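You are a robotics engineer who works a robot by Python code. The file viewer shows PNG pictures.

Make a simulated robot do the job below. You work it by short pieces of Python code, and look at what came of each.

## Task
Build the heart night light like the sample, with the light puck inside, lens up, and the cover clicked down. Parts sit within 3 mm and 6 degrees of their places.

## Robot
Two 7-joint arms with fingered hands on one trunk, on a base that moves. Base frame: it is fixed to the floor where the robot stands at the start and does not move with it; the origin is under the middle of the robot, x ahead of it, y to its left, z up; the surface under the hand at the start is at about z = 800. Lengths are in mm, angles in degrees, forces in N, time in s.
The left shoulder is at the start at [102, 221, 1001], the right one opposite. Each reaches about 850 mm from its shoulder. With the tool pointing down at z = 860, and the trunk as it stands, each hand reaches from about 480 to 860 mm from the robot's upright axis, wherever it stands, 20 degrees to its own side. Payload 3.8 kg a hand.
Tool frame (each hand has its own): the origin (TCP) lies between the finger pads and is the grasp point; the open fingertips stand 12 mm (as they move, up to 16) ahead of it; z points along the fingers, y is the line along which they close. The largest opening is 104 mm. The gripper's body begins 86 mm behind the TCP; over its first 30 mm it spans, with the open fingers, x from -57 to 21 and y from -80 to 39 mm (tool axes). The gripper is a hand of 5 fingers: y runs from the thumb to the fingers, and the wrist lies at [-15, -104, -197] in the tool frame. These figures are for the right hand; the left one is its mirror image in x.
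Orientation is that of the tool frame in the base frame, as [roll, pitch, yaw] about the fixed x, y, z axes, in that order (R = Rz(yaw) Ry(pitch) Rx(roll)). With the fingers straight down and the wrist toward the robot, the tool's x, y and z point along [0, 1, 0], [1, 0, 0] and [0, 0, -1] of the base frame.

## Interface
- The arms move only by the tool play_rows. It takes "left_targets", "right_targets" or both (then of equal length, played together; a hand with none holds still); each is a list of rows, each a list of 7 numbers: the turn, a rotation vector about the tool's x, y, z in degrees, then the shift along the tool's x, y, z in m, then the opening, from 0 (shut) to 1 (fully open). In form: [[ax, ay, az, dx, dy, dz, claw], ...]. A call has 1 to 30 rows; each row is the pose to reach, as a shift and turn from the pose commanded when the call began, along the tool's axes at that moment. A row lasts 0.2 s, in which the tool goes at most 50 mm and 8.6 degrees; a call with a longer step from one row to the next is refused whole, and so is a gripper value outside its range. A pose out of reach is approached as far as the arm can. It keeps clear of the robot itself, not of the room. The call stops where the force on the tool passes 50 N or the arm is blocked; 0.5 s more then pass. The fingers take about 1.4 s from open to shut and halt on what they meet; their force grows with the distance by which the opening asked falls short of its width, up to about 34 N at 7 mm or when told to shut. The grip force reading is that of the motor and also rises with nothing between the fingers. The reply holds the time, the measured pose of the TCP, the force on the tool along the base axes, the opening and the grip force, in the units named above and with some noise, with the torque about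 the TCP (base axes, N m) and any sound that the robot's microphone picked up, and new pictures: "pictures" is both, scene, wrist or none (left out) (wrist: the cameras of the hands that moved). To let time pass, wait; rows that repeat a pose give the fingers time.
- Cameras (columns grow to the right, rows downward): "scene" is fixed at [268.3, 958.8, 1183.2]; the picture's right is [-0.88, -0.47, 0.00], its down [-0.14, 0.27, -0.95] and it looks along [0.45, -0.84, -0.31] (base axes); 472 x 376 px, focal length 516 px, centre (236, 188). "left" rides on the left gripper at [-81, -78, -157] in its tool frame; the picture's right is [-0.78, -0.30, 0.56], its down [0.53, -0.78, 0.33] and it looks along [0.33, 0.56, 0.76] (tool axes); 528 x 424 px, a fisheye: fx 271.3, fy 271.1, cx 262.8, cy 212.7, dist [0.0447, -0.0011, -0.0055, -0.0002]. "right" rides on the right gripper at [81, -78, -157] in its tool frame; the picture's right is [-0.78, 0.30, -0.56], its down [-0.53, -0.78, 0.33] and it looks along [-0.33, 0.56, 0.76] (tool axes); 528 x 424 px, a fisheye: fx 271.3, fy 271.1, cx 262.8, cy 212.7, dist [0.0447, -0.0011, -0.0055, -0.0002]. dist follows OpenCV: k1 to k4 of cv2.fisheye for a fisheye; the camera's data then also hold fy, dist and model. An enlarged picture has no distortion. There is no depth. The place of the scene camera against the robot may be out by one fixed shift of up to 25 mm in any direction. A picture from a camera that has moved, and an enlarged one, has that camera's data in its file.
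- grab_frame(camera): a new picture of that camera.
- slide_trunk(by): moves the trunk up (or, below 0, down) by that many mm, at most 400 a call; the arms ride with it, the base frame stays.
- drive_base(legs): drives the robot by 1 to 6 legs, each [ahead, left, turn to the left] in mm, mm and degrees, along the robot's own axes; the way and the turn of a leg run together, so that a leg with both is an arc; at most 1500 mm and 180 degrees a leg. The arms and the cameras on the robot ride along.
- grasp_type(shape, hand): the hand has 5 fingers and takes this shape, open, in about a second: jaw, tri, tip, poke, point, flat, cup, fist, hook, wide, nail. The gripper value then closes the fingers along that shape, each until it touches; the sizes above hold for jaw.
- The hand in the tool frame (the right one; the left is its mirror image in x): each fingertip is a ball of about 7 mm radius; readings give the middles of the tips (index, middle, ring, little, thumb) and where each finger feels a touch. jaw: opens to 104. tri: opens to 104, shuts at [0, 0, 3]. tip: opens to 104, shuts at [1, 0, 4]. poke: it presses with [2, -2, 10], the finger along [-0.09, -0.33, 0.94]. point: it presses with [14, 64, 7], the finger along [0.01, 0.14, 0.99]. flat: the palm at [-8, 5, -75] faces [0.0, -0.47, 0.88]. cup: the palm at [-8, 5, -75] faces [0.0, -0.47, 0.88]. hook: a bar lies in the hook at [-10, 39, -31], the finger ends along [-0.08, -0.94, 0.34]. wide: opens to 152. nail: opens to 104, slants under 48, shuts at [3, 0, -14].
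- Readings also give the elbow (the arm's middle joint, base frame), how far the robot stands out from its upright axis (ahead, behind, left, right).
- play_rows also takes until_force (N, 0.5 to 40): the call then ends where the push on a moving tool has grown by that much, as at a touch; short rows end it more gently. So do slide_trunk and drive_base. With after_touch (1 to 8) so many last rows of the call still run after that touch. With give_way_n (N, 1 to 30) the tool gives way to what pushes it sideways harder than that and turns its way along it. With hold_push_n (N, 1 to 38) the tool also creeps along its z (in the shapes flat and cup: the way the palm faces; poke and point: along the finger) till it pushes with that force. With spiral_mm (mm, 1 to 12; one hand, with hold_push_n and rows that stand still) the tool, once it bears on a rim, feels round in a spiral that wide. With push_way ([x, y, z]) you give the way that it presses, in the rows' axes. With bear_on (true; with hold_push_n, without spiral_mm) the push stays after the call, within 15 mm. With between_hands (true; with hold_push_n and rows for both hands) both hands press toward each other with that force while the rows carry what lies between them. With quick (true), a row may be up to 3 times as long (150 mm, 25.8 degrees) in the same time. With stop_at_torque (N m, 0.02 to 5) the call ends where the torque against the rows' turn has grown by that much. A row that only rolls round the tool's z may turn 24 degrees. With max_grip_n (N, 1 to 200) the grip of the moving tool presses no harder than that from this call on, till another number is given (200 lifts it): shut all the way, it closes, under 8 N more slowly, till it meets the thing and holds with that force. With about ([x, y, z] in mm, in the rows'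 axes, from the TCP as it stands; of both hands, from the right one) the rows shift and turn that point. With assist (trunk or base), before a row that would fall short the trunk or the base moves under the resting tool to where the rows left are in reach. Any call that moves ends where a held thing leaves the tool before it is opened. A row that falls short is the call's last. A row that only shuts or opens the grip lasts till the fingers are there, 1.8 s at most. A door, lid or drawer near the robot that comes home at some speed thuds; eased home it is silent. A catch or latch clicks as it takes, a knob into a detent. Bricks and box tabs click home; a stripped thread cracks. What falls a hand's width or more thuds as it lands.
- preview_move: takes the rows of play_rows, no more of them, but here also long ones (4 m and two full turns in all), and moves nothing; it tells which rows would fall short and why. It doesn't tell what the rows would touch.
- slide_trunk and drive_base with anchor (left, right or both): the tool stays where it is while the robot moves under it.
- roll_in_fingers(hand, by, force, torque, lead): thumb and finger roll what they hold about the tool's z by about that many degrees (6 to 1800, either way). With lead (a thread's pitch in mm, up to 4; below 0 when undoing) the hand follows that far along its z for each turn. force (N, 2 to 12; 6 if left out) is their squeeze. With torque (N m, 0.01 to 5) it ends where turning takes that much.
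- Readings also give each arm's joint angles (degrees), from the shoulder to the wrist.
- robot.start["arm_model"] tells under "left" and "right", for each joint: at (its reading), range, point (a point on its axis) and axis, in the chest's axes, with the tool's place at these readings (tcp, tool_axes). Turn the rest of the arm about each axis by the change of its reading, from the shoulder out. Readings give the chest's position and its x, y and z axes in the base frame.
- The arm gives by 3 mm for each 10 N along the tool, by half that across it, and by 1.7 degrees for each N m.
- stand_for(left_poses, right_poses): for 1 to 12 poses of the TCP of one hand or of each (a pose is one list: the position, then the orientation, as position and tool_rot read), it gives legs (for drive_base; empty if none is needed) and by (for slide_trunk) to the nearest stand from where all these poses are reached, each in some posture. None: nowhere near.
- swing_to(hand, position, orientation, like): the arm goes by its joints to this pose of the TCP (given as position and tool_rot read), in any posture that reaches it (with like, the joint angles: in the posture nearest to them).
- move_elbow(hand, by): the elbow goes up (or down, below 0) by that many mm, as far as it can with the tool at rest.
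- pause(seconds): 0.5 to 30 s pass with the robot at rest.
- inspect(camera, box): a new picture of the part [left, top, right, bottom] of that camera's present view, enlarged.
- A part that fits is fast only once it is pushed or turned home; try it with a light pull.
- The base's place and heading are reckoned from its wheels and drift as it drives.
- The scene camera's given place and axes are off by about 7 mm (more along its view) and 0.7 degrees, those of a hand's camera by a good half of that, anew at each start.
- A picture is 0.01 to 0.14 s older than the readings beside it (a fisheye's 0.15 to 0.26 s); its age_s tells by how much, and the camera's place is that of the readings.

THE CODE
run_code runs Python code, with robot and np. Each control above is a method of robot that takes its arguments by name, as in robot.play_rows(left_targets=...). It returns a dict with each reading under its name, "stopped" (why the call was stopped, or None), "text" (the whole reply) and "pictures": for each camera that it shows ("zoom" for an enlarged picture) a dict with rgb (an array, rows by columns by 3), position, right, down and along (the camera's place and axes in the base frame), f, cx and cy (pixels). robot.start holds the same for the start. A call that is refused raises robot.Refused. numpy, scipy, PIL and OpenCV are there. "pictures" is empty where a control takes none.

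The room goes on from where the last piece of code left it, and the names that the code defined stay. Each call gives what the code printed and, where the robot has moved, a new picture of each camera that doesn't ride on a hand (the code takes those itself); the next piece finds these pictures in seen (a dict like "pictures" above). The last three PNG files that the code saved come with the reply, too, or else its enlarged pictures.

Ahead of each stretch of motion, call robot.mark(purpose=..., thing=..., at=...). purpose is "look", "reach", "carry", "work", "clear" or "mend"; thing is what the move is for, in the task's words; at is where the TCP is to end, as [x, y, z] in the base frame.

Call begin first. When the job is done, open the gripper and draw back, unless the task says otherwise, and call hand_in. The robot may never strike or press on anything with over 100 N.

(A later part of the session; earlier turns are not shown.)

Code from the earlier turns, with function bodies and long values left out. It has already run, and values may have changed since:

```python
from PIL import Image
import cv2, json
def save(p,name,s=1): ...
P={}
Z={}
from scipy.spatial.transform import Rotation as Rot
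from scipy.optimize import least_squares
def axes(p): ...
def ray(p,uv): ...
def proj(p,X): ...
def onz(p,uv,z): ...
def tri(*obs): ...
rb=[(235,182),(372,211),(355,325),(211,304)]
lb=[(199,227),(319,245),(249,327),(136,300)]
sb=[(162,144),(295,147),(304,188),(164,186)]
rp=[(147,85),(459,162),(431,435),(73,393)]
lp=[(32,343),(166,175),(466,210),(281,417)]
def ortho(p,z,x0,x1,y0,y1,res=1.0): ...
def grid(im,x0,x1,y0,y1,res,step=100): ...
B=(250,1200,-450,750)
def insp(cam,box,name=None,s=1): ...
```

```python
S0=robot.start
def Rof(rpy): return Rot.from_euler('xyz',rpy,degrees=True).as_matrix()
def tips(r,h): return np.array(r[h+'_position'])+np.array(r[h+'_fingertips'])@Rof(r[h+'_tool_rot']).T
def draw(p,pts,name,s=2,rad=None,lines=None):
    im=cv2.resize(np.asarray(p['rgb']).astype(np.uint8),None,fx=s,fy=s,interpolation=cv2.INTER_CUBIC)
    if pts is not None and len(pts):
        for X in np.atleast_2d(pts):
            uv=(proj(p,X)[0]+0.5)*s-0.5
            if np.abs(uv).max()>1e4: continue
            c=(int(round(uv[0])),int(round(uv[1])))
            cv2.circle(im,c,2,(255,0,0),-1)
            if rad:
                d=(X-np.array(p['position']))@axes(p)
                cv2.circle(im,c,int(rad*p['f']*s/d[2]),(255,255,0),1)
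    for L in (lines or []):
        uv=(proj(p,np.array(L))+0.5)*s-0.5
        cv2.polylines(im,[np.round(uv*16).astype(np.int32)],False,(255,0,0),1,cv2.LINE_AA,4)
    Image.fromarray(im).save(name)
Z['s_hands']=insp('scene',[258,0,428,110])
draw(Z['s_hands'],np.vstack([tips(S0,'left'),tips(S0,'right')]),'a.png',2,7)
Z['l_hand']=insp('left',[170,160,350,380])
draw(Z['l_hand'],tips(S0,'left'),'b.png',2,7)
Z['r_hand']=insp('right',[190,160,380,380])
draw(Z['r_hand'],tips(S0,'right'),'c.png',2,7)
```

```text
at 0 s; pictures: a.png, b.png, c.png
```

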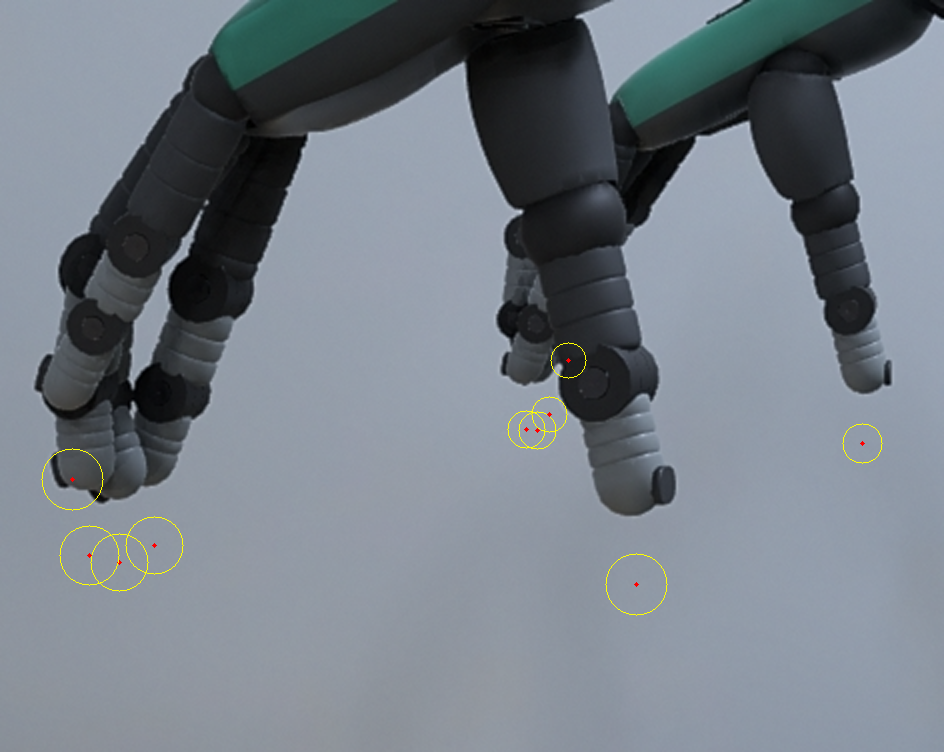

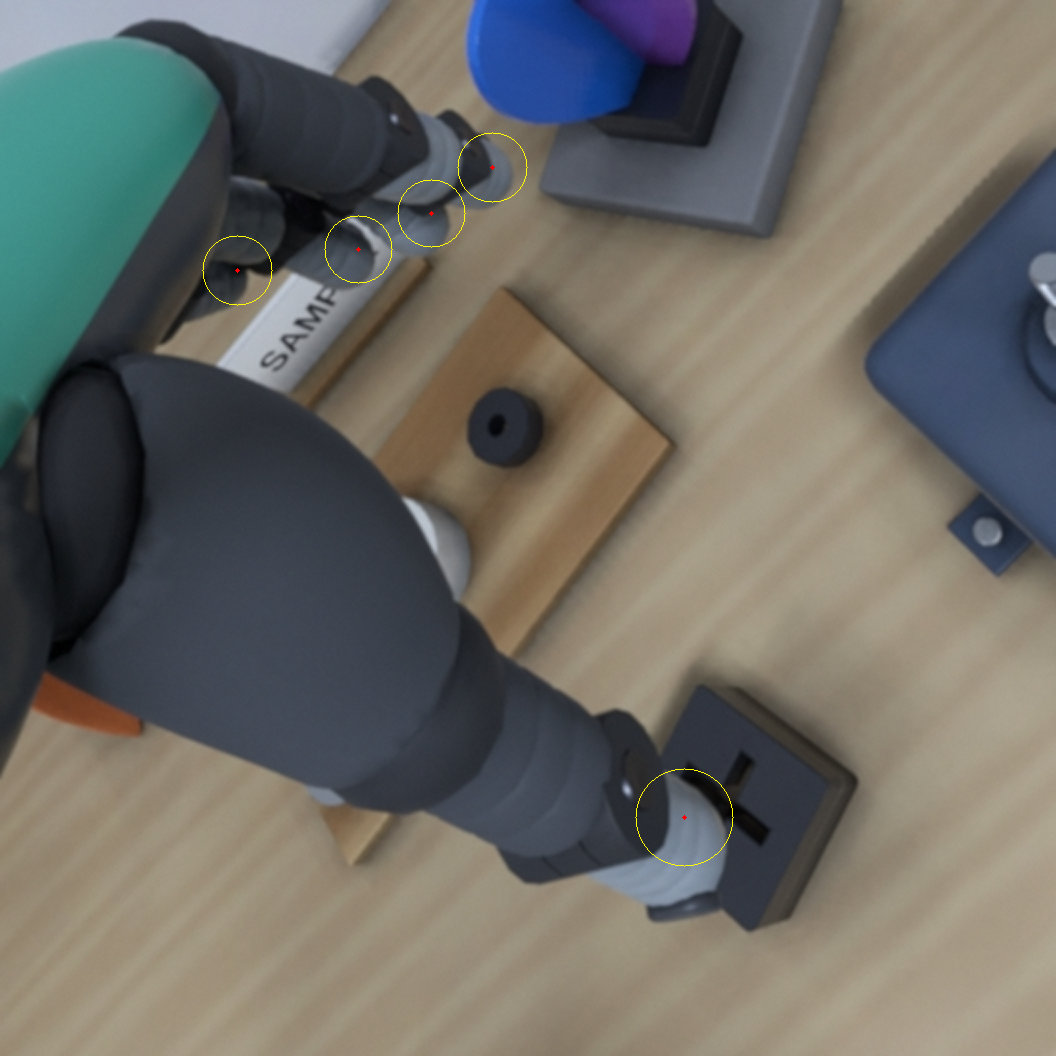

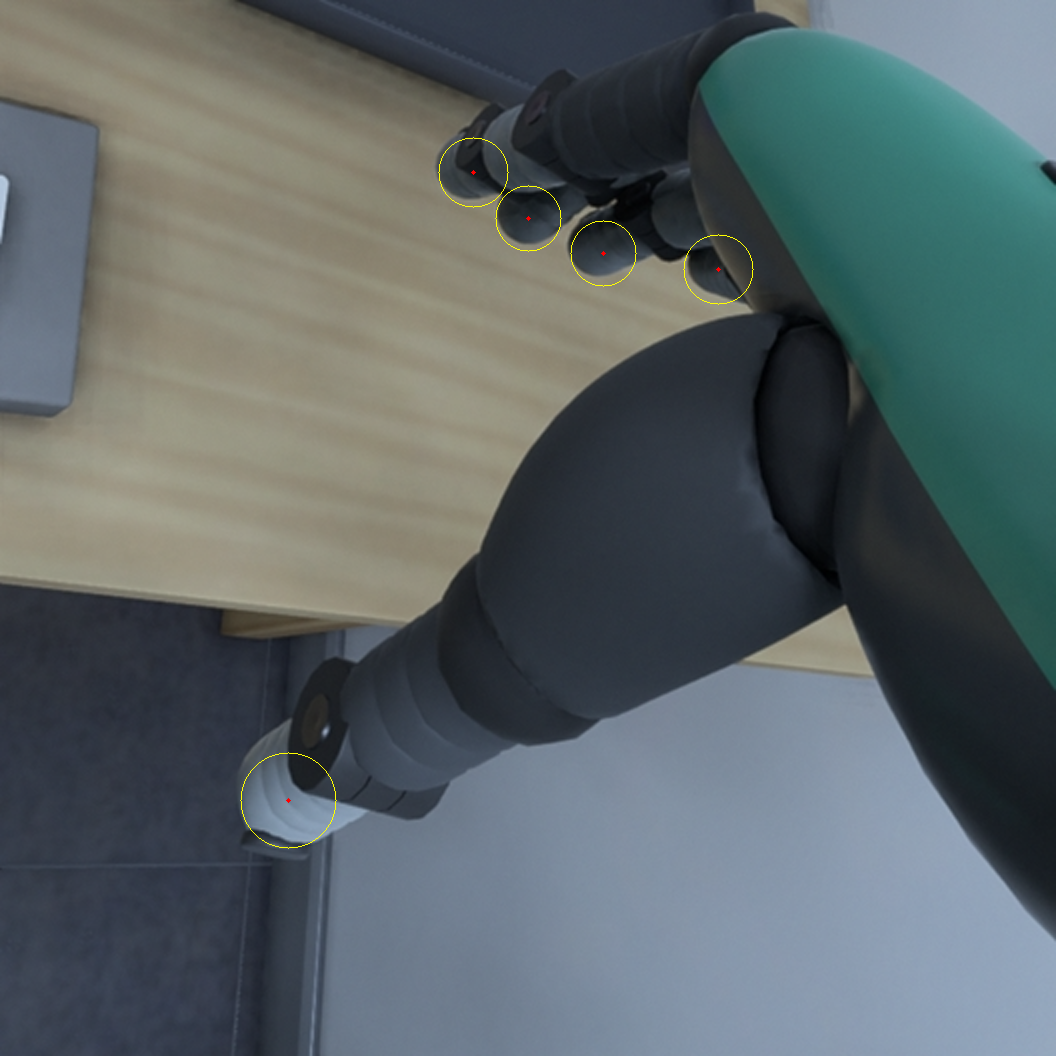

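```python
for k in Z:
    Z[k]['cam']={'s':'scene','l':'left','r':'right'}[k[0]]
for c in P: P[c]['cam']=c
def h2(u,v): return ((u+0.5)/2-0.5,(v+0.5)/2-0.5)
OBS=[]  # (name, pic, uv, sigma px)
KN={}   # known points
def ob(name,pic,uv,s=1.2): OBS.append((name,pic,np.array(uv,float),s))
tl,tr=tips(S0,'left'),tips(S0,'right')
for i,n in enumerate(['ix','mi','ri','li','th']): KN['L0'+n]=tl[i]; KN['R0'+n]=tr[i]
for n,uv in [('L0th',(629,482)),('L0ri',(86,461)),('L0mi',(118,470)),('L0ix',(153,456)),('L0li',(72,380)),('R0th',(862,371))]: ob(n,Z['s_hands'],h2(*uv),2.5)
for n,uv in [('L0ix',(479,174)),('L0mi',(417,222)),('L0ri',(347,257)),('L0th',(676,848))]: ob(n,Z['l_hand'],h2(*uv),3)
for n,uv in [('R0ix',(470,168)),('R0mi',(528,213)),('R0ri',(601,245)),('R0th',(291,790))]: ob(n,Z['r_hand'],h2(*uv),3)
for n,r_,l_,s_ in [('rk_fl_t',(172,788),(548,992),(727,686)),('rk_fl_b',(170,812),(550,1012),(728,714)),('rk_fr_t',(709,1003),(868,630),(808,539)),
   ('rail_l',(272,685),(496,892),(654,602)),('rail_r',(702,872),(753,599),(724,491)),('pslot_l',(541,597),(546,608),(650,376)),('pslot_r',(579,614),(567,587),(655,371)),('pnotch',(646,380),(478,402),None),('psh_l',(376,689),(518,819),(637,571))]:
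    ob(n,Z['r_rack2'],h2(*r_),1.5); ob(n,Z['l_rack2'],h2(*l_),1.5)
    if s_: ob(n,Z['s_rack'],h2(*s_),1.5)
ob('puck',Z['l_puck'],(254,260));ob('puck',Z['r_puck'],(285,257.5));ob('puck',Z['s_sample'],(57.5,199))
for n,a,b in [(0,0,3),(1,1,0),(2,2,1),(3,3,2)]:
    ob('fr%d'%n,Z['r_base'],rb[a],1.5);ob('fr%d'%n,Z['l_base'],lb[b],2);ob('fr%d'%n,Z['s_base'],sb[b],2)
sp=[(69,234),(71,129),(378,136),(410,240)]
for a in range(4):
    ob('pl%d'%a,Z['r_base'],rp[a],2);ob('pl%d'%a,Z['l_base'],lp[a],2);ob('pl%d'%a,Z['s_base'],sp[a],2)
for n,s_,l_ in [('cv0',(79,76),(169,68)),('cv1',(326,60),(348,202)),('cv2',(401,196),(239,412)),('cx0',(201,92),(225,159)),('cx1',(231,90),(247,176)),('cx2',(316,120),(269,269)),('cx3',(323,137),(255,293)),('cx4',(147,133),(153,175))]:
    ob(n,Z['s_cover'],s_,2);ob(n,Z['l_cover'],l_,2)
for n,s_,l_ in [('sp0',(135,329),(151,436)),('sp1',(326,297),(384,479)),('sp2',(281,231),(461,209))]:
    ob(n,Z['s_sample'],s_,2);ob(n,Z['l_sample'],l_,2)
LEVEL=[['fr0','fr1','fr2','fr3'],['pl0','pl1','pl2','pl3','sp0','sp1','sp2'],['cv0','cv1','cv2','cx0','cx1','cx2','cx3','cx4'],['rk_fl_t','rk_fr_t'],['rail_l','rail_r']]
CAL={c:np.zeros(6) for c in ['scene','left','right']}
def cor(p,cal=None):
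    c=(cal or CAL)[p['cam']]; A=axes(p); q=dict(p)
    A2=A@Rot.from_rotvec(np.radians(c[:3])).as_matrix()
    q['position']=np.array(p['position'])+A@c[3:]
    q['right'],q['down'],q['along']=A2.T
    return q
def bundle(verbose=True):
    global CAL,PT
    names=sorted({o[0] for o in OBS if o[0] not in KN})
    names=[n for n in names if sum(o[0]==n for o in OBS)>1]
    X0=[tri(*[(cor(o[1]),o[2]) for o in OBS if o[0]==n])[0] for n in names]
    cams=['scene','left','right']
    use=[o for o in OBS if o[0] in KN or o[0] in names]
    pics={}
    for o in use: pics.setdefault(id(o[1]),(o[1],[]))[1].append(o)
    def res(x,detail=False):
        cal={c:x[6*i:6*i+6] for i,c in enumerate(cams)}
        pts=dict(KN); pts.update({n:x[18+3*i:21+3*i] for i,n in enumerate(names)})
        r=[];D=[]
        for p,os_ in pics.values():
            uv=proj(cor(p,cal),np.array([pts[o[0]] for o in os_]))
            for o,u in zip(os_,uv):
                r+=list((u-o[2])/o[3]); D.append((o[0],p['cam'],u-o[2]))
        for L in LEVEL:
            z=np.array([pts[n][2] for n in L]); r+=list((z-z.mean())/0.3)
        r+=list(cal['scene'][:3]/0.5)+list(cal['scene'][3:]/15)
        for c in cams[1:]: r+=list(cal[c][:3]/0.3)+list(cal[c][3:]/2.5)
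        return (cal,pts,D) if detail else np.array(r)
    x=np.concatenate([CAL[c] for c in cams]+X0)
    s=least_squares(res,x,loss='soft_l1')
    CAL,PT,D=res(s.x,True)
    if verbose:
        with np.printoptions(precision=2): print(CAL)
        print('big',[(d[0],d[1],d[2]) for d in D if np.linalg.norm(d[2])>3])
    return names
for n in bundle(): print(n,PT[n])
```

```text
{'scene': array([-0.19, -0.24,  0.54,  1.92, 18.82, -0.5 ]), 'left': array([-0.12, -0.16,  0.14,  2.42, -1.93,  5.32]), 'right': array([ 0.03, -0.38,  0.11,  1.36,  1.03, -3.13])}
big [('R0th', 'right', array([-0.5, -3.5])), ('sp1', 'scene', array([4.7, 1.9])), ('fr2', 'right', array([0.2, 3.2])), ('pl0', 'left', array([-1.5, -3.5]))]
cv0 [489.7 427.4 830.2]
cv1 [442.9 394.6 830.1]
cv2 [410.5 442.1 830.2]
cx0 [463.1 421.3 830.2]
cx1 [457.4 417.4 830.2]
cx2 [436.3 420.9 830.2]
cx3 [432.6 426.9 830.2]
cx4 [467.1 442.8 830.2]
fr0 [607.4  32.4 830.3]
fr1 [626.3 -14.  830.3]
fr2 [580.4 -32.4 830.4]
fr3 [561.3  13.7 830.4]
pl0 [625.7  77.6 823.5]
pl1 [671.5 -32.9 823.6]
pl2 [561.  -78.1 823.6]
pl3 [515.7  33.2 823.5]
pnotch [785.2  93.4 912.2]
psh_l [769.4 114.2 824.7]
pslot_l [776.1  94.6 864.9]
pslot_r [778.6  88.6 864.2]
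puck [939.9 251.9 814. ]
rail_l [757.1 127.2 823.1]
rail_r [781.8  51.3 823.2]
rk_fl_b [736.7 130.7 800.7]
rk_fl_t [735.9 130.7 808.5]
rk_fr_t [767.   36.5 808.7]
sp0 [730.2 417.8 823.5]
sp1 [645.6 331.3 823.5]
sp2 [733.4 250.9 823.6]
at 0 s; pictures: none, as the robot has not moved
```

```python
def plane_view(p,O,ex,ey,w,h,res):
    # picture of the plane through O; ex to the right, ey up
    a=np.arange(-w/2,w/2,res); b=np.arange(h/2,-h/2,-res)
    Bm,Am=np.meshgrid(b,a,indexing='ij')
    pts=np.array(O)+Am.reshape(-1,1)*np.array(ex)+Bm.reshape(-1,1)*np.array(ey)
    uv=proj(cor(p),pts).astype(np.float32)
    return cv2.remap(np.asarray(p['rgb']).astype(np.uint8),uv[:,0].reshape(Am.shape),uv[:,1].reshape(Am.shape),cv2.INTER_CUBIC)
def pgrid(im,w,h,res,step=10,alpha=0.35):
    g=im.copy()
    for a in np.arange(-(w//2//step)*step,w/2,step):
        c=int(round((a+w/2)/res)); cv2.line(g,(c,0),(c,g.shape[0]),(255,255,0) if a else (255,0,0),1)
    for b in np.arange(-(h//2//step)*step,h/2,step):
        c=int(round((h/2-b)/res)); cv2.line(g,(0,c),(g.shape[1],c),(255,255,0) if b else (255,0,0),1)
    return cv2.addWeighted(g,alpha,im,1-alpha,0)
def dirv(a): return np.array([np.cos(np.radians(a)),np.sin(np.radians(a)),0])
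UP=np.array([0,0,1.])
print(np.degrees(np.arctan2(*(PT['rk_fr_t']-PT['rk_fl_t'])[[1,0]])),np.degrees(np.arctan2(*(PT['rail_r']-PT['rail_l'])[[1,0]])))
n=dirv(18.1); e=dirv(18.1-90)
O=(PT['pslot_l']+PT['pslot_r'])/2
print(O,[(k,round((PT[k]-O)@n,1),round((PT[k]-O)@e,1)) for k in ['pnotch','psh_l','rail_l','rail_r','rk_fl_t','rk_fr_t']])
O[2]=870
Image.fromarray(np.hstack([pgrid(plane_view(Z[k],O,e,UP,140,140,0.2),140,140,0.2) for k in ['r_rack2','l_rack2']])).save('a.png')
BC=np.mean([PT['fr%d'%i] for i in range(4)],0)
Image.fromarray(np.hstack([pgrid(plane_view(Z[k],BC,dirv(-68),dirv(22),70,70,0.15),70,70,0.15) for k in ['r_base','l_base','s_base']])).save('b.png')
Image.fromarray(np.hstack([pgrid(plane_view(Z[k],PT['puck'],dirv(-68),dirv(22),70,70,0.15),70,70,0.15) for k in ['r_puck','l_puck','s_sample']])).save('c.png')
```

```text
-71.75107147517845 -71.99672171745951
[777.3  91.6 864.5] [('pnotch', np.float64(8.0), np.float64(0.7)), ('psh_l', np.float64(-0.5), np.float64(-24.0)), ('rail_l', np.float64(-8.2), np.float64(-40.1)), ('rail_r', np.float64(-8.3), np.float64(39.7)), ('rk_fl_t', np.float64(-27.2), np.float64(-50.1)), ('rk_fr_t', np.float64(-26.9), np.float64(49.1))]
at 0 s; pictures: a.png, b.png, c.png
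```

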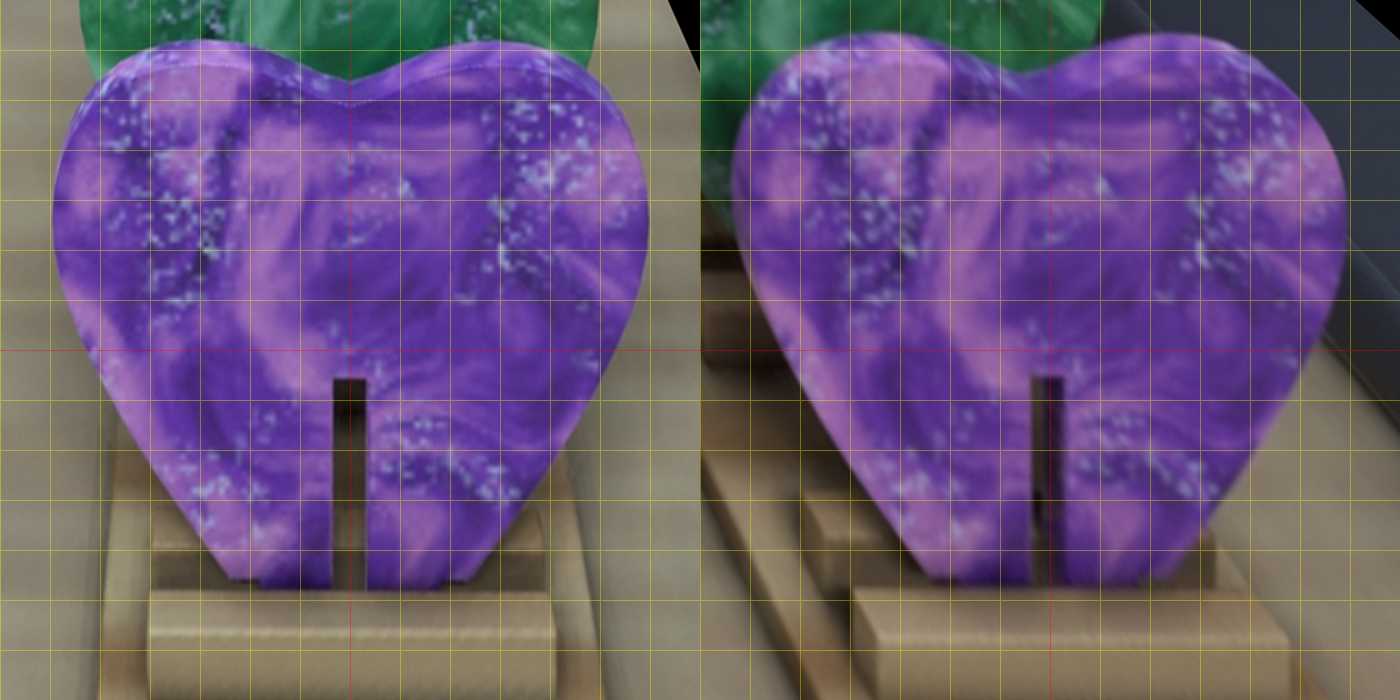

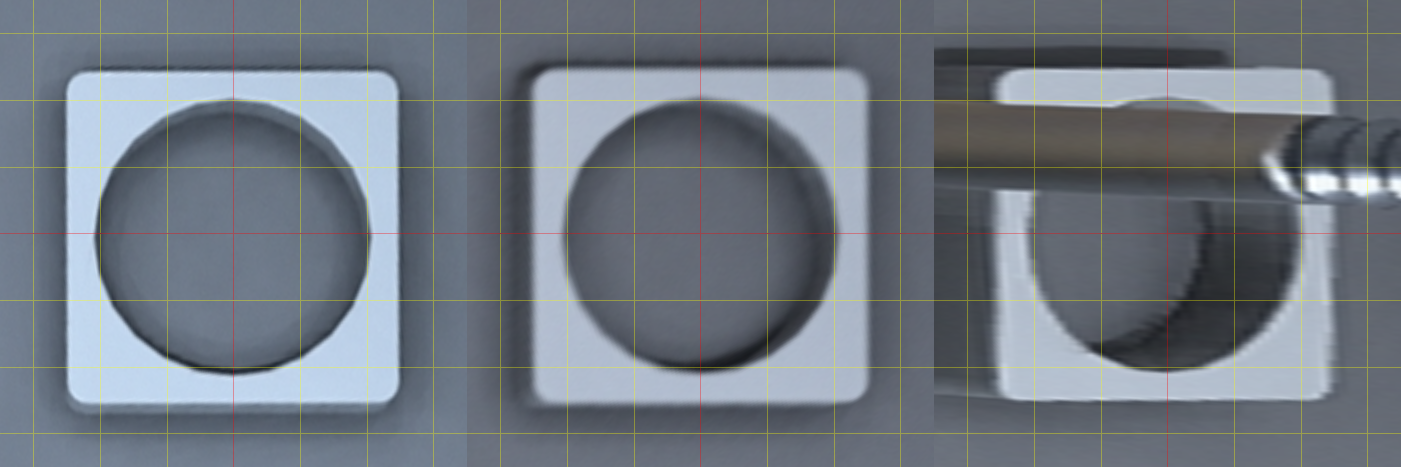

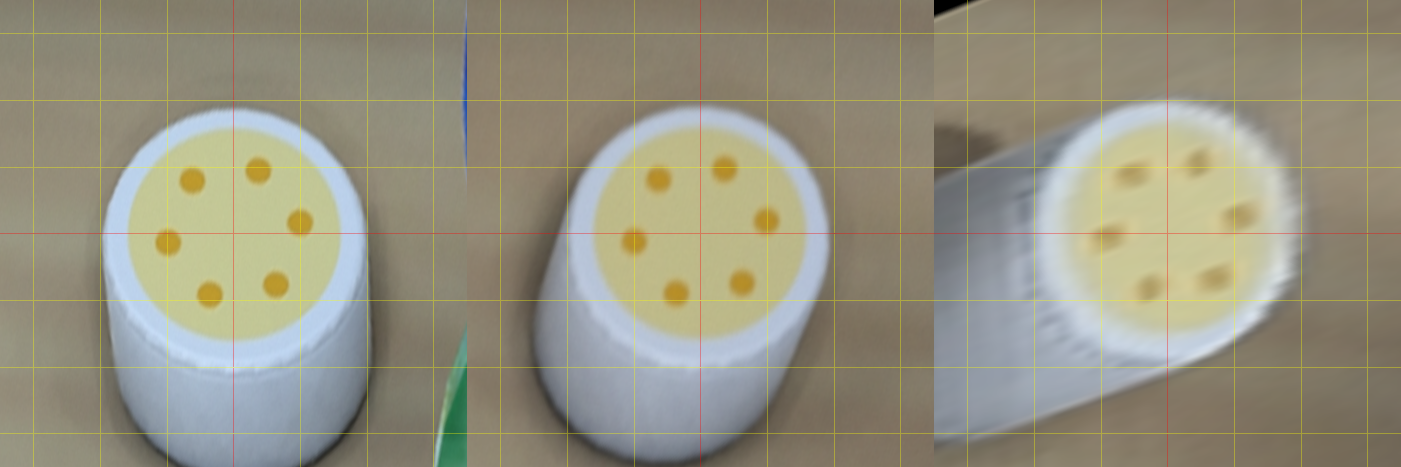

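```python
def pose(p,a): return [float(p[0]),float(p[1]),float(p[2]),180.,0.,90.+a]
puck=pose([940,252,815],18); base_p=pose([594,0,842],22)
cov=pose([450,435,822],34.7); cov_p=pose([594,0,846],22)
pur=np.array([780,92.5,905]); blu=pur+dirv(18.1)*100
PZ=dict(puck=puck,base_p=base_p,cov=cov,cov_p=cov_p,blu=pose(blu,18),blu_up=pose(blu+[0,0,60],18),blu_p=pose([594,0,935],22),pur=pose(pur,18),pur_p=pose([594,0,935],-68),pur_up=pose([594,0,1060],-68))
for L,R in [(['cov','cov_p','pur','pur_p','pur_up'],['puck','base_p','blu','blu_p','blu_up']),(list(PZ),[]),(['cov','cov_p','pur','pur_p','pur_up','puck','base_p'],['blu','blu_p','blu_up']),([],['puck']),(['puck'],[]),([],['blu','blu_up','blu_p']),(['cov','cov_p','pur','pur_p','pur_up'],[])]:
    kw={}
    if L: kw['left_poses']=[PZ[k] for k in L]
    if R: kw['right_poses']=[PZ[k] for k in R]
    r=robot.stand_for(**kw); print(L,R,r['text'])
```

```text
['cov', 'cov_p', 'pur', 'pur_p', 'pur_up'] ['puck', 'base_p', 'blu', 'blu_p', 'blu_up'] legs: None
by: None
['puck', 'base_p', 'cov', 'cov_p', 'blu', 'blu_up', 'blu_p', 'pur', 'pur_p', 'pur_up'] [] legs: [[225.0, -75.0, 0.0]]
by: 100.0
['cov', 'cov_p', 'pur', 'pur_p', 'pur_up', 'puck', 'base_p'] ['blu', 'blu_p', 'blu_up'] legs: None
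by: None
[] ['puck'] legs: [[225.0, 225.0, 0.0], [0.0, 0.0, 15.0]]
by: 0.0
['puck'] [] legs: [[300.0, 0.0, 0.0]]
by: 0.0
[] ['blu', 'blu_up', 'blu_p'] legs: [[150.0, 225.0, 0.0], [0.0, 0.0, 15.0]]
by: 0.0
['cov', 'cov_p', 'pur', 'pur_p', 'pur_up'] [] legs: [[150.0, -75.0, 0.0]]
by: 0.0
at 0 s; pictures: scene
```

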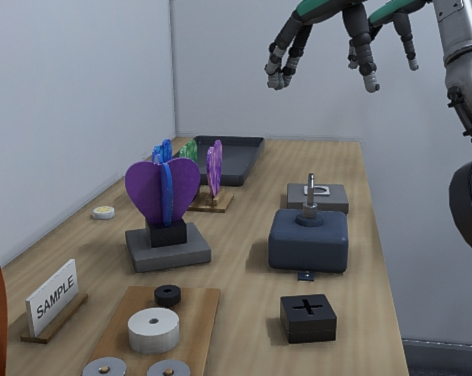

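```python
AM=robot.start['arm_model']
def fk(h,q,chain=False):
    m=AM[h]; R=np.eye(3); t=np.zeros(3); pts=[]
    for i in range(7):
        a=np.array(m['axis'][i]); a=a/np.linalg.norm(a); p=np.array(m['point'][i])
        pts.append(R@p+t)
        Ri=Rot.from_rotvec(a*np.radians(q[i]-m['at'][i])).as_matrix()
        t=t+R@(p-Ri@p); R=R@Ri
    T=np.array(m['tool_axes']).T
    return (R@np.array(m['tcp'])+t,R@T,pts) if chain else (R@np.array(m['tcp'])+t,R@T)
CH=(np.array(S0['chest position']),np.array(S0['chest axes']).T)
print(CH[0]+CH[1]@fk('left',AM['left']['at'])[0], CH[1]@fk('left',AM['left']['at'])[1])
def chest_at(x,y,hd,ch=CH):
    Rz=Rot.from_euler('z',hd,degrees=True).as_matrix()
    return (np.array([x,y,0])+Rz@ch[0],Rz@ch[1])
def ik(h,pz,ch,q0=None,marg=0):
    p=ch[1].T@(np.array(pz[:3])-ch[0]); Rt=ch[1].T@Rof(pz[3:])
    rg=np.array(AM[h]['range']); lo=rg[:,0]+marg; hi=rg[:,1]-marg
    q0=np.clip(np.array(q0 if q0 is not None else AM[h]['at']),lo+0.5,hi-0.5)
    def f(q):
        a,R=fk(h,q); return np.concatenate([a-p,200*Rot.from_matrix(R@Rt.T).as_rotvec(),0.005*(q-q0)])
    s=least_squares(f,q0,bounds=(lo,hi),max_nfev=60)
    return s.x,np.linalg.norm(s.fun[:6])
import time
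t0=time.time()
for st in [(225,-75,0),(200,0,0),(200,-30,10),(200,-80,17.5),(230,-80,17.5),(170,-40,0)]:
    ch=chest_at(*st); print(st)
    for k in PZ:
        q,e=ik('left',PZ[k],ch); el=ch[0]+ch[1]@fk('left',q,True)[2][3]
        print('  ',k,round(e,1),q,el)
print(time.time()-t0)
print('leg',onz(cor(P['right']),(230,305),0))
```

```text
[ 477.3  321.9 1087.1] [[-0.  1.  0.]
 [ 1.  0.  0.]
 [ 0. -0. -1.]]
(225, -75, 0)
   puck 0.0 [ 85.8  46.3 -52.4  78.9  45.3 -78.2  41.5] [535.3 340.7 930.9]
   base_p 6.5 [ 115.5   34.3  -85.1  144.    72.1 -115.   125.7] [ 582.9  285.9 1032.3]
   cov 39.9 [138.  147.  -90.  139.5  71.2 -93.4  21.8] [127.1 329.5 888.7]
   cov_p 6.1 [ 116.1   34.4  -84.6  144.    73.  -115.   125.6] [ 582.2  286.5 1035.2]
   blu 0.0 [ 95.3  40.5 -55.4  96.6  47.  -99.3  57.9] [562.1 316.9 960.4]
   blu_up 0.0 [ 102.4   37.5  -53.7   91.9   49.5 -104.3   54.7] [573.7 304.5 989.3]
   blu_p 0.0 [ 129.9   36.2  -75.9  139.6   89.9 -115.   120.6] [ 560.4  295.  1097.2]
   pur 0.0 [  92.    45.3  -53.2  118.2   51.1 -109.7   70.8] [544.7 336.8 952.5]
   pur_p 0.0 [ 81.8  49.5 -32.6 138.1  95.8 -90.8  13.6] [517.9 357.5 930.2]
   pur_up 0.0 [ 103.    36.8  -30.1  121.6  105.5 -104.6   19.7] [ 571.1  308.9 1000.6]
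(200, 0, 0)
   puck 0.0 [ 89.4  34.9 -55.3  72.9  40.3 -80.6  46.1] [546.4 368.1 931.2]
   base_p 0.0 [ 115.    19.5  -86.4  130.9   69.3 -115.   127. ] [ 585.4  290.5 1032.2]
   cov 50.2 [132.8 147.  -90.  144.   79.  -87.7  28.1] [ 92.6 404.5 907.6]
   cov_p 0.0 [ 115.6   19.5  -86.   130.8   70.1 -115.   126.9] [ 584.9  290.6 1035.5]
   blu 0.0 [ 99.8  27.5 -60.4  86.2  43.8 -99.4  61.5] [571.8 332.8 971.4]
   blu_up 0.0 [ 106.6   24.8  -58.7   81.3   46.5 -103.3   58.2] [ 578.1  320.5 1004. ]
   blu_p 0.0 [ 129.3   20.2  -79.3  125.6   85.2 -115.   122.2] [ 566.5  294.3 1104. ]
   pur 0.0 [  98.4   31.7  -61.3  107.7   48.3 -110.3   75.6] [562.3 352.1 966.3]
   pur_p 0.0 [ 90.   34.1 -45.5 129.3  85.1 -91.   19.3] [548.5 367.3 937.5]
   pur_up 0.0 [110.8  28.2 -43.3 113.9  99.  -97.6  20.9] [ 568.1  341.1 1030.2]
(200, -30, 10)
   puck 0.0 [ 96.2  19.4 -61.2  56.3  42.6 -73.9  39.8] [525.5 325.1 951.2]
   base_p 0.0 [ 109.5   14.4  -83.   127.8   62.2 -115.   116.8] [ 540.2  299.  1006.8]
   cov 29.7 [ 98.  134.5 -76.6 144.   82.  -59.7  39. ] [  45.6  398.8 1041.8]
   cov_p 0.0 [ 110.2   14.4  -82.7  127.7   63.  -115.   116.8] [ 540.1  298.9 1010.3]
   blu 0.0 [102.6  14.9 -62.8  74.9  43.8 -93.7  56. ] [537.8 304.4 981.8]
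   blu_up 0.0 [109.6  12.4 -61.4  69.6  47.2 -96.8  53. ] [ 541.8  292.7 1017.8]
   blu_p 0.0 [ 123.9   14.5  -75.7  122.6   78.4 -115.   113.7] [ 528.1  298.3 1082.3]
   pur 0.0 [  99.5   21.2  -62.8   99.7   46.4 -105.7   69.5] [524.  333.7 967.3]
   pur_p 0.0 [ 91.1  26.2 -48.4 123.   85.6 -90.4  11.4] [504.  358.4 935.4]
   pur_up 0.0 [112.2  22.1 -46.7 108.  100.5 -94.6  12.8] [ 519.4  341.7 1036.4]
(200, -80, 17.5)
   puck 0.0 [103.5   6.5 -68.9  34.6  52.6 -64.   29.5] [508.7 254.6 982.9]
   base_p 0.0 [ 102.7   16.   -78.6  128.8   55.1 -115.   105.2] [489.5 297.8 974.7]
   cov 0.0 [ 94.9 123.5 -75.4 142.1  71.7 -57.1  44.9] [  27.5  368.9 1040.5]
   cov_p 0.0 [ 103.5   15.9  -78.4  128.7   55.9 -115.   105.3] [489.9 297.8 978.5]
   blu 0.0 [105.3   8.7 -65.1  66.   46.8 -87.3  49.7] [504.9 266.4 993.9]
   blu_up 0.0 [111.4   5.6 -61.9  60.   48.6 -90.9  45.8] [ 509.   251.6 1026.5]
   blu_p 0.0 [ 118.1   15.5  -71.8  123.6   72.6 -115.   104. ] [ 486.2  295.1 1055.4]
   pur 0.0 [  99.8   17.3  -62.8   94.6   46.4 -100.6   62.5] [484.2 306.1 967.9]
   pur_p 0.0 [ 90.7  24.6 -48.1 118.9  89.  -90.4   2.2] [455.  338.5 932.8]
   pur_up 0.0 [110.1  19.2 -45.  104.1 101.7 -96.4   4.4] [ 477.   319.1 1026.8]
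(230, -80, 17.5)
   puck 0.0 [ 99.4  16.2 -67.3  53.8  49.2 -69.8  36.5] [517.1 299.8 963.5]
   base_p 0.0 [ 106.7   16.4  -80.9  133.9   60.2 -115.   112.1] [519.6 299.8 993.7]
   cov 2.5 [104.1 130.  -82.2 144.   74.3 -59.2  37.1] [  31.1  342.9 1017.9]
   cov_p 0.0 [ 107.4   16.4  -80.5  133.8   61.1 -115.   112.2] [519.7 299.8 997.3]
   blu 0.0 [102.3  13.1 -62.9  76.8  45.6 -92.   52.8] [525.2 287.3 979.9]
   blu_up 0.0 [109.2  10.7 -61.2  71.5  49.2 -95.3  49.9] [ 530.5  276.4 1015.9]
   blu_p 0.0 [ 121.3   16.3  -72.   128.4   77.8 -115.   109.7] [ 511.   297.8 1070.5]
   pur 0.0 [  99.1   20.7  -62.7  102.2   48.1 -103.5   66.1] [505.  320.5 965.5]
   pur_p 0.0 [ 90.5  27.2 -47.6 125.   90.7 -90.    6.4] [476.8 348.8 933.9]
   pur_up 0.0 [110.7  21.9 -44.5 109.9 104.6 -95.5   8.6] [ 499.   330.3 1030. ]
(170, -40, 0)
   puck 0.0 [ 90.5  31.3 -50.5  60.1  38.7 -76.1  36.5] [525.8 313.2 935.2]
   base_p 0.0 [ 109.5   29.5  -82.7  132.9   63.  -115.   116.9] [ 540.7  298.9 1006.7]
   cov 17.6 [124.  147.  -89.9 144.   73.5 -75.   31. ] [ 51.  364.5 940.5]
   cov_p 0.0 [ 110.3   29.4  -82.5  132.8   63.8 -115.   116.9] [ 540.6  298.8 1010.2]
   blu 0.0 [ 99.9  29.  -58.9  79.5  43.6 -94.9  54.8] [538.8 300.1 973.1]
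   blu_up 0.0 [107.   26.3 -58.1  74.4  46.2 -98.6  51.6] [ 545.2  287.9 1006.7]
   blu_p 0.0 [ 125.2   29.2  -77.7  127.5   80.  -115.   113.7] [ 528.4  298.2 1081.5]
   pur 0.0 [  96.5   35.3  -58.2  103.8   46.9 -106.2   68.2] [522.2 329.1 960.7]
   pur_p 0.0 [ 86.6  40.  -40.9 126.3  88.3 -91.   10.3] [499.  353.5 930.9]
   pur_up 0.0 [ 105.    30.2  -36.9  111.1   97.5 -102.7   13.6] [ 534.4  312.3 1005.8]
7.267905235290527
leg [ 730.3 -549.1    0. ]
at 0 s; pictures: none, as the robot has not moved
```

```python
print('spindle top',tri((cor(Z['s_base']),(201,78)),(cor(P['left']),h2(752,443))))
print('sample tops',tri((cor(Z['s_sample']),(192,63)),(cor(Z['l_sample']),(170,55))),tri((cor(Z['s_sample']),(250,72)),(cor(Z['l_sample']),(230,165))))
def rodr(a,t):
    K=np.array([[0,-a[2],a[1]],[a[2],0,-a[0]],[-a[1],a[0],0]]); return np.eye(3)+np.sin(t)*K+(1-np.cos(t))*K@K
AX={h:np.array(AM[h]['axis'])/np.linalg.norm(AM[h]['axis'],axis=1)[:,None] for h in AM}
PTS={h:np.array(AM[h]['point']) for h in AM}
def fkj(h,q):
    m=AM[h]; R=np.eye(3); t=np.zeros(3); ps=[];ax=[]
    for i in range(7):
        a=AX[h][i]; p=PTS[h][i]; ps.append(R@p+t); ax.append(R@a)
        Ri=rodr(a,np.radians(q[i]-m['at'][i])); t=t+R@(p-Ri@p); R=R@Ri
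    x=R@np.array(m['tcp'])+t; ps=np.array(ps); ax=np.array(ax)
    J=np.vstack([np.cross(ax,x-ps).T,200*ax.T])*np.pi/180
    return x,R@np.array(m['tool_axes']).T,J,ps
def ik2(h,pz,ch,q0=None,marg=0):
    p=ch[1].T@(np.array(pz[:3])-ch[0]); Rt=ch[1].T@Rof(pz[3:])
    rg=np.array(AM[h]['range']); lo=rg[:,0]+marg; hi=rg[:,1]-marg
    q=np.clip(np.array(q0 if q0 is not None else AM[h]['at'],float),lo,hi)
    for it in range(60):
        x,R,J,ps=fkj(h,q); e=np.concatenate([p-x,200*Rot.from_matrix(Rt@R.T).as_rotvec()])
        if np.linalg.norm(e)<0.05: break
        ec=e*min(1,60/np.linalg.norm(e)); w=np.ones(7)
        for k in range(3):
            Jw=J*w; dq=w*(Jw.T@np.linalg.solve(Jw@Jw.T+0.1*np.eye(6),ec))
            bad=((q+dq<lo)&(q<=lo+1e-6))|((q+dq>hi)&(q>=hi-1e-6))
            if not bad.any(): break
            w[bad]=0
        q=np.clip(q+dq,lo,hi)
    return q,np.linalg.norm(e),ch[0]+ps@ch[1].T
U=dirv(17.5); V=dirv(107.5)
tasks=[('right',pose([940,252,815],35)),('right',pose([594,0,842],22)),('right',pose(blu,18)),('right',pose([594,0,960],22)),('right',pose([594,0,1050],112)),('right',pose([594,0,935],112)),('left',pose([594,0,846],22)),('left',pose([594,0,846],-68)),('left',pose([594,0,1050],-68)),('left',pose(pur,18))]
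for dz,dx in [(0,0),(120,-20)]:
  ch0=(CH[0]+[dx,0,dz],CH[1])
  for hd in [17.5,0]:
    for u in [180,230]:
      for v in [-100,-50,0]:
        s=u*U+v*V; ch=chest_at(s[0],s[1],hd,ch0)
        print(dz,hd,u,v,s[:2],[int(ik2(h,pz,ch,marg=6)[1]) for h,pz in tasks])
```

```text
spindle top (array([519.9, 244.3, 939.4]), [0.3, 0.3])
sample tops (array([764.6, 301. , 954.5]), [0.3, 0.3]) (array([713.2, 303.1, 950.6]), [6.0, 6.0])
0 17.5 180 -100 [201.7 -41.2] [12, 39, 0, 7, 0, 0, 0, 0, 0, 0]
0 17.5 180 -50 [186.7   6.4] [0, 54, 0, 19, 0, 0, 0, 0, 0, 0]
0 17.5 180 0 [171.7  54.1] [0, 62, 0, 26, 0, 0, 0, 0, 0, 0]
0 17.5 230 -100 [249.4 -26.2] [0, 65, 0, 28, 0, 0, 0, 0, 0, 0]
0 17.5 230 -50 [234.4  21.5] [0, 83, 0, 43, 0, 0, 0, 0, 0, 0]
0 17.5 230 0 [219.4  69.2] [0, 94, 0, 51, 0, 0, 0, 0, 0, 0]
0 0 180 -100 [201.7 -41.2] [116, 0, 0, 0, 0, 0, 0, 0, 0, 0]
0 0 180 -50 [186.7   6.4] [62, 5, 0, 0, 0, 0, 0, 0, 0, 0]
0 0 180 0 [171.7  54.1] [47, 13, 0, 0, 0, 0, 0, 0, 0, 0]
0 0 230 -100 [249.4 -26.2] [64, 20, 0, 0, 0, 0, 10, 26, 0, 0]
0 0 230 -50 [234.4  21.5] [28, 36, 0, 4, 0, 0, 0, 3, 0, 0]
0 0 230 0 [219.4  69.2] [13, 46, 0, 13, 0, 0, 0, 0, 0, 0]
120 17.5 180 -100 [201.7 -41.2] [88, 24, 0, 28, 0, 0, 0, 0, 0, 0]
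120 17.5 180 -50 [186.7   6.4] [21, 39, 0, 42, 0, 0, 0, 0, 0, 0]
120 17.5 180 0 [171.7  54.1] [12, 47, 0, 49, 0, 0, 0, 0, 0, 0]
120 17.5 230 -100 [249.4 -26.2] [0, 52, 0, 55, 0, 0, 0, 0, 0, 0]
120 17.5 230 -50 [234.4  21.5] [0, 71, 0, 72, 0, 0, 0, 0, 0, 0]
120 17.5 230 0 [219.4  69.2] [0, 81, 0, 81, 0, 0, 0, 0, 0, 0]
120 0 180 -100 [201.7 -41.2] [103, 0, 0, 0, 0, 0, 0, 0, 0, 0]
120 0 180 -50 [186.7   6.4] [83, 0, 0, 0, 0, 0, 0, 0, 0, 0]
120 0 180 0 [171.7  54.1] [69, 0, 0, 1, 0, 0, 0, 0, 0, 0]
120 0 230 -100 [249.4 -26.2] [66, 6, 0, 11, 0, 0, 0, 9, 0, 0]
120 0 230 -50 [234.4  21.5] [47, 22, 0, 26, 0, 0, 0, 0, 0, 0]
120 0 230 0 [219.4  69.2] [32, 31, 0, 35, 0, 0, 0, 0, 0, 0]
at 0 s; pictures: none, as the robot has not moved
```

```python
def margin(h,pz,ch):
    best=-1;q=None;out=None
    for m in [0,4,8,12,16,20]:
        q,e,ps=ik2(h,pz,ch,q0=q,marg=m)
        if e>0.5: break
        best=m; out=(q,ps)
    return best,out
tasks=[('right',pose([594,0,842],22)),('right',pose([594,0,935],22)),('right',pose([594,0,985],22)),('right',pose(blu,18)),('right',pose(blu+[0,0,135],18)),('right',pose([594,0,1065],112)),('right',pose([594,0,935],112)),('left',pose([450,435,822],34.7)),('left',pose([450,435,822],-55.3)),('left',pose([594,0,846],22)),('left',pose([594,0,846],-68)),('right',pose([940,252,815],35))]
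for hd in [17.5,8,0]:
    for u in [70,100,130,160]:
      for v in [-100,-40,20]:
        s=u*U+v*V; ch=chest_at(s[0],s[1],hd)
        print(hd,u,v,s[:2],[margin(h,pz,ch)[0] for h,pz in tasks])
```

```text
17.5 70 -100 [ 96.8 -74.3] [12, 16, 20, -1, -1, 20, 20, 12, 20, 20, 20, -1]
17.5 70 -40 [ 78.8 -17.1] [8, 12, 20, 20, -1, 20, 20, 8, 20, 20, 20, -1]
17.5 70 20 [60.7 40.1] [8, 12, 16, 20, -1, 20, 20, 4, 20, 8, 20, -1]
17.5 100 -100 [125.4 -65.3] [8, 12, 16, 20, -1, 20, 20, 8, 20, 20, 20, -1]
17.5 100 -40 [107.4  -8.1] [4, 8, 12, 20, 16, 20, 20, 0, 20, 20, 20, -1]
17.5 100 20 [89.4 49.1] [0, 8, 12, 20, 20, 20, 20, 0, 20, 8, 20, -1]
17.5 130 -100 [154.1 -56.3] [0, 8, 12, 20, 20, 20, 20, 0, 20, 20, 20, -1]
17.5 130 -40 [136.    0.9] [-1, 4, 8, 20, 20, 20, 20, -1, 20, 20, 20, -1]
17.5 130 20 [118.   58.2] [-1, 0, 8, 20, 20, 20, 20, -1, 16, 8, 20, -1]
17.5 160 -100 [182.7 -47.3] [-1, 4, 8, 20, 20, 20, 20, -1, 20, 20, 20, -1]
17.5 160 -40 [164.6  10. ] [-1, -1, 4, 20, 20, 20, 20, -1, 20, 20, 20, -1]
17.5 160 20 [146.6  67.2] [-1, -1, 4, 20, 20, 20, 20, -1, 12, 8, 20, -1]
8 70 -100 [ 96.8 -74.3] [20, 20, 20, -1, -1, 20, 20, 8, 20, 20, 20, -1]
8 70 -40 [ 78.8 -17.1] [16, 20, 20, -1, -1, 20, 20, 4, 20, 20, 20, -1]
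8 70 20 [60.7 40.1] [16, 20, 20, -1, -1, 20, 20, 0, 20, 20, 20, -1]
8 100 -100 [125.4 -65.3] [16, 20, 20, -1, -1, 20, 20, 4, 20, 20, 20, -1]
8 100 -40 [107.4  -8.1] [12, 16, 20, 8, -1, 20, 20, -1, 20, 20, 20, -1]
8 100 20 [89.4 49.1] [8, 16, 20, 20, -1, 20, 20, -1, 20, 20, 20, -1]
8 130 -100 [154.1 -56.3] [8, 16, 20, 16, -1, 20, 20, 0, 20, 16, 20, -1]
8 130 -40 [136.    0.9] [4, 12, 16, 20, -1, 20, 20, -1, 20, 20, 20, -1]
8 130 20 [118.   58.2] [4, 8, 12, 20, 12, 20, 20, -1, 12, 20, 20, -1]
8 160 -100 [182.7 -47.3] [4, 8, 16, 20, 8, 20, 20, -1, 20, 12, 16, -1]
8 160 -40 [164.6  10. ] [0, 4, 12, 20, 20, 20, 20, -1, 16, 20, 20, -1]
8 160 20 [146.6  67.2] [-1, 4, 8, 20, 20, 20, 20, -1, 8, 20, 20, -1]
0 70 -100 [ 96.8 -74.3] [20, 20, 20, -1, -1, 20, 20, 8, 20, 16, 20, -1]
0 70 -40 [ 78.8 -17.1] [20, 20, 20, -1, -1, 20, 20, 0, 20, 20, 20, -1]
0 70 20 [60.7 40.1] [20, 20, 20, -1, -1, 20, 20, -1, 20, 20, 20, -1]
0 100 -100 [125.4 -65.3] [20, 20, 20, -1, -1, 20, 20, 0, 20, 12, 20, -1]
0 100 -40 [107.4  -8.1] [20, 20, 20, -1, -1, 20, 20, -1, 20, 20, 20, -1]
0 100 20 [89.4 49.1] [16, 20, 20, -1, -1, 20, 20, -1, 16, 20, 20, -1]
0 130 -100 [154.1 -56.3] [16, 20, 20, -1, -1, 20, 20, -1, 16, 8, 12, -1]
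0 130 -40 [136.    0.9] [12, 16, 20, -1, -1, 20, 20, -1, 16, 20, 20, -1]
0 130 20 [118.   58.2] [8, 16, 20, 12, -1, 20, 20, -1, 12, 20, 20, -1]
0 160 -100 [182.7 -47.3] [12, 16, 20, 4, -1, 20, 20, -1, 12, 8, 8, -1]
0 160 -40 [164.6  10. ] [4, 12, 16, 16, -1, 20, 20, -1, 12, 16, 16, -1]
0 160 20 [146.6  67.2] [4, 8, 16, 20, -1, 20, 20, -1, 4, 20, 20, -1]
at 0 s; pictures: none, as the robot has not moved
```

```python
Z['r_corner']=insp('right',[320,100,400,180],'a.png')
Z['s_corner']=insp('scene',[150,100,230,164],'b.png')
for k,uvs in [('l_puck',[(338,8),(0,430)]),('r_puck',[(70,4),(440,245)])]:
    for uv in uvs:
        X=onz(cor(Z[k]),uv,800); print(k,X,X@U,X@V)
print(PT['puck']@U,PT['puck']@V)
for uv in [(0,500),(430,600),(730,624)]:
    X=onz(cor(P['right']),h2(*uv),800); print('front',X,X@U,X@V)
Image.fromarray(np.asarray(P['left']['rgb']).astype(np.uint8)[250:,380:]).resize((592,696)).save('c.png')
```

```text
l_puck [1030.6  185.2  800. ] 1038.6127986583306 -133.31749218277957
l_puck [975.5 354.3 800. ] 1036.8951493171057 44.57318573737125
r_puck [982.  336.7 800. ] 1037.7666081963187 25.85635443216059
r_puck [1005.8  242.7  800. ] 1032.2542997573853 -70.9605050505839
972.0982252390728 -42.404303956972626
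front [416.8 171.1 800. ] 449.0151581722586 37.85632508497222
front [ 524.8 -167.1  800. ] 450.2956831455628 -317.13916840097926
front [ 655.5 -562.4  800. ] 456.0748608423455 -733.4887211790102
at 0 s; pictures: a.png, b.png, c.png
```

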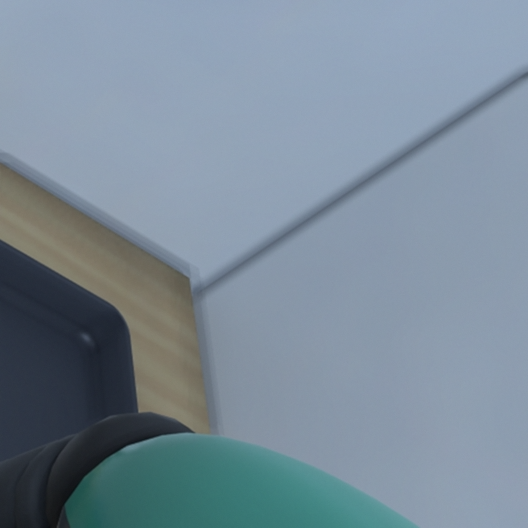

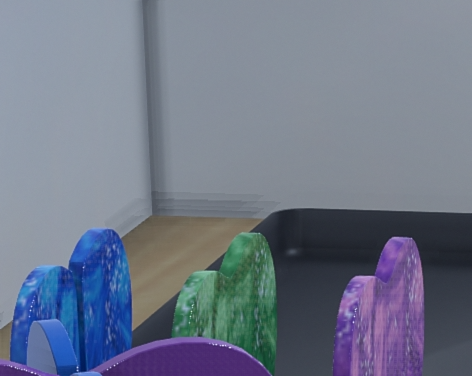

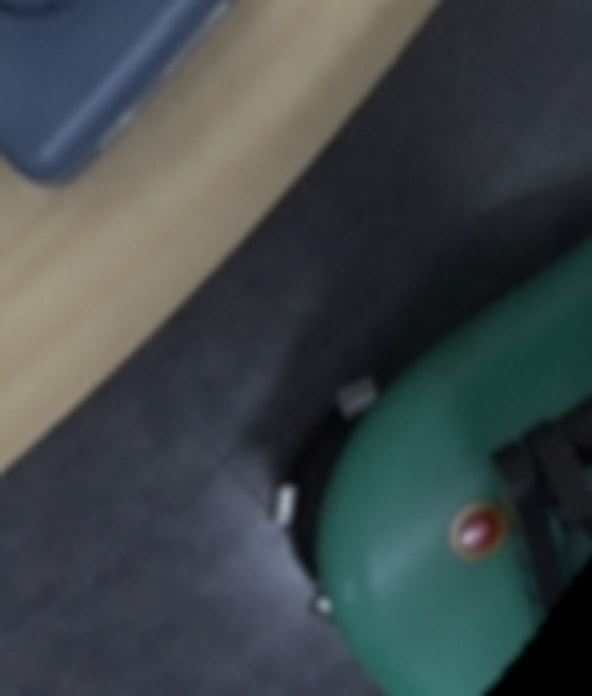

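```python
def vline(*obs):
    A=[];b=[]
    for p,uv in obs:
        o,d=ray(cor(p),uv); n=np.array([-d[1],d[0]]); n/=np.linalg.norm(n); A.append(n); b.append(n@o[:2])
    return np.linalg.lstsq(np.array(A),np.array(b),rcond=None)[0]
c=vline((Z['r_corner'],(250,258)),(Z['r_corner'],(500,90)),(Z['s_corner'],(147,100)),(Z['s_corner'],(150,180)))
print(c,c@U[:2],c@V[:2])
X=tri((cor(Z['r_corner']),(189,278)),(cor(Z['s_corner']),(153,215))); print(X,X[0]@U,X[0]@V)
for hd in [17.5,25]:
  for u in [180,200,220]:
    for v in [-60,-10,40]:
        s=u*U+v*V; ch=chest_at(s[0],s[1],hd)
        out=[margin('right',pose([940,252,z],a),ch) for z,a in [(815,18),(815,30),(900,18),(960,18)]]
        print(hd,u,v,s[:2],[o[0] for o in out], None if out[0][1] is None else (out[0][1][0],out[0][1][1][3]))
```

```text
[1238.4 -430.6] 1051.605405324898 -783.0335969046563
(array([1223.5, -410.6,  799.7]), [0.5, 0.5]) 1043.4039936262686 -759.4998686583721
17.5 180 -60 [189.7  -3.1] [-1, -1, -1, -1] None
17.5 180 -10 [174.7  44.6] [20, 20, 16, -1] (array([104.8,   0.3, -73. ,  33.2,  53.4, -64.3,  34.6]), array([609. , -22.7, 987.9]))
17.5 180 40 [159.6  92.3] [20, 20, 20, 20] (array([103.1,   9.7, -71.9,  42.9,  53.7, -65.6,  33.8]), array([608.5, -21. , 979.5]))
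17.5 200 -60 [208.8   2.9] [20, 20, 16, -1] (array([106.5,  -3. , -79.4,  35.6,  56.1, -65.3,  42. ]), array([636. , -48.2, 993.3]))
17.5 200 -10 [193.8  50.6] [20, 20, 20, 20] (array([103.1,   7. , -74. ,  47.2,  51.8, -68.2,  41.1]), array([638.9, -49.1, 978.7]))
17.5 200 40 [178.7  98.3] [20, 20, 20, 20] (array([101.6,  15.1, -72.5,  54.1,  52.5, -68.6,  39. ]), array([632. , -42.3, 972.3]))
17.5 220 -60 [227.9   8.9] [20, 20, 20, 16] (array([103.6,   2.6, -75.8,  48.4,  50.4, -70.3,  47. ]), array([666. , -69. , 980.3]))
17.5 220 -10 [212.8  56.6] [20, 20, 20, 20] (array([102. ,  11.6, -74.5,  57.2,  50.8, -71.2,  45.7]), array([663.2, -66.1, 973. ]))
17.5 220 40 [197.8 104.3] [20, 20, 20, 20] (array([100.5,  19.3, -72.8,  63. ,  51.6, -71.1,  43.1]), array([652.8, -58. , 967.3]))
25 180 -60 [189.7  -3.1] [20, 20, 20, 20] (array([103.4,   9.9, -73.5,  45. ,  50.4, -69. ,  43.6]), array([649.8, -57.7, 980.1]))
25 180 -10 [174.7  44.6] [20, 20, 20, 20] (array([101.6,  18.9, -72.1,  53.8,  50.9, -69.9,  42.3]), array([647. , -54.6, 972.8]))
25 180 40 [159.6  92.3] [20, 20, 20, 20] (array([100. ,  26.4, -70.4,  59.3,  52.1, -69.8,  39.6]), array([636.7, -45.5, 967.6]))
25 200 -60 [208.8   2.9] [20, 20, 20, 20] (array([102.2,  14.6, -74. ,  55.3,  49.4, -72.2,  48.3]), array([676. , -74.4, 974.2]))
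25 200 -10 [193.8  50.6] [20, 20, 20, 20] (array([100.5,  23. , -72.4,  62.6,  50.2, -72.5,  46.4]), array([669.1, -69.2, 968. ]))
25 200 40 [178.7  98.3] [20, 20, 20, 20] (array([ 98.9,  30.3, -70.5,  67.5,  51.5, -72. ,  43.4]), array([656. , -59.6, 963.4]))
25 220 -60 [227.9   8.9] [20, 20, 20, 20] (array([101.3,  18.2, -74.3,  63.7,  48.7, -74.9,  52.2]), array([699.2, -86.7, 970. ]))
25 220 -10 [212.8  56.6] [20, 20, 20, 20] (array([ 99.6,  26.4, -72.5,  70.2,  49.6, -74.9,  49.9]), array([689.5, -80.7, 964.4]))
25 220 40 [197.8 104.3] [20, 20, 20, 20] (array([ 97.9,  33.7, -70.5,  74.7,  51. , -74.1,  46.7]), array([674.1, -71.1, 960.3]))
at 0 s; pictures: none, as the robot has not moved
```

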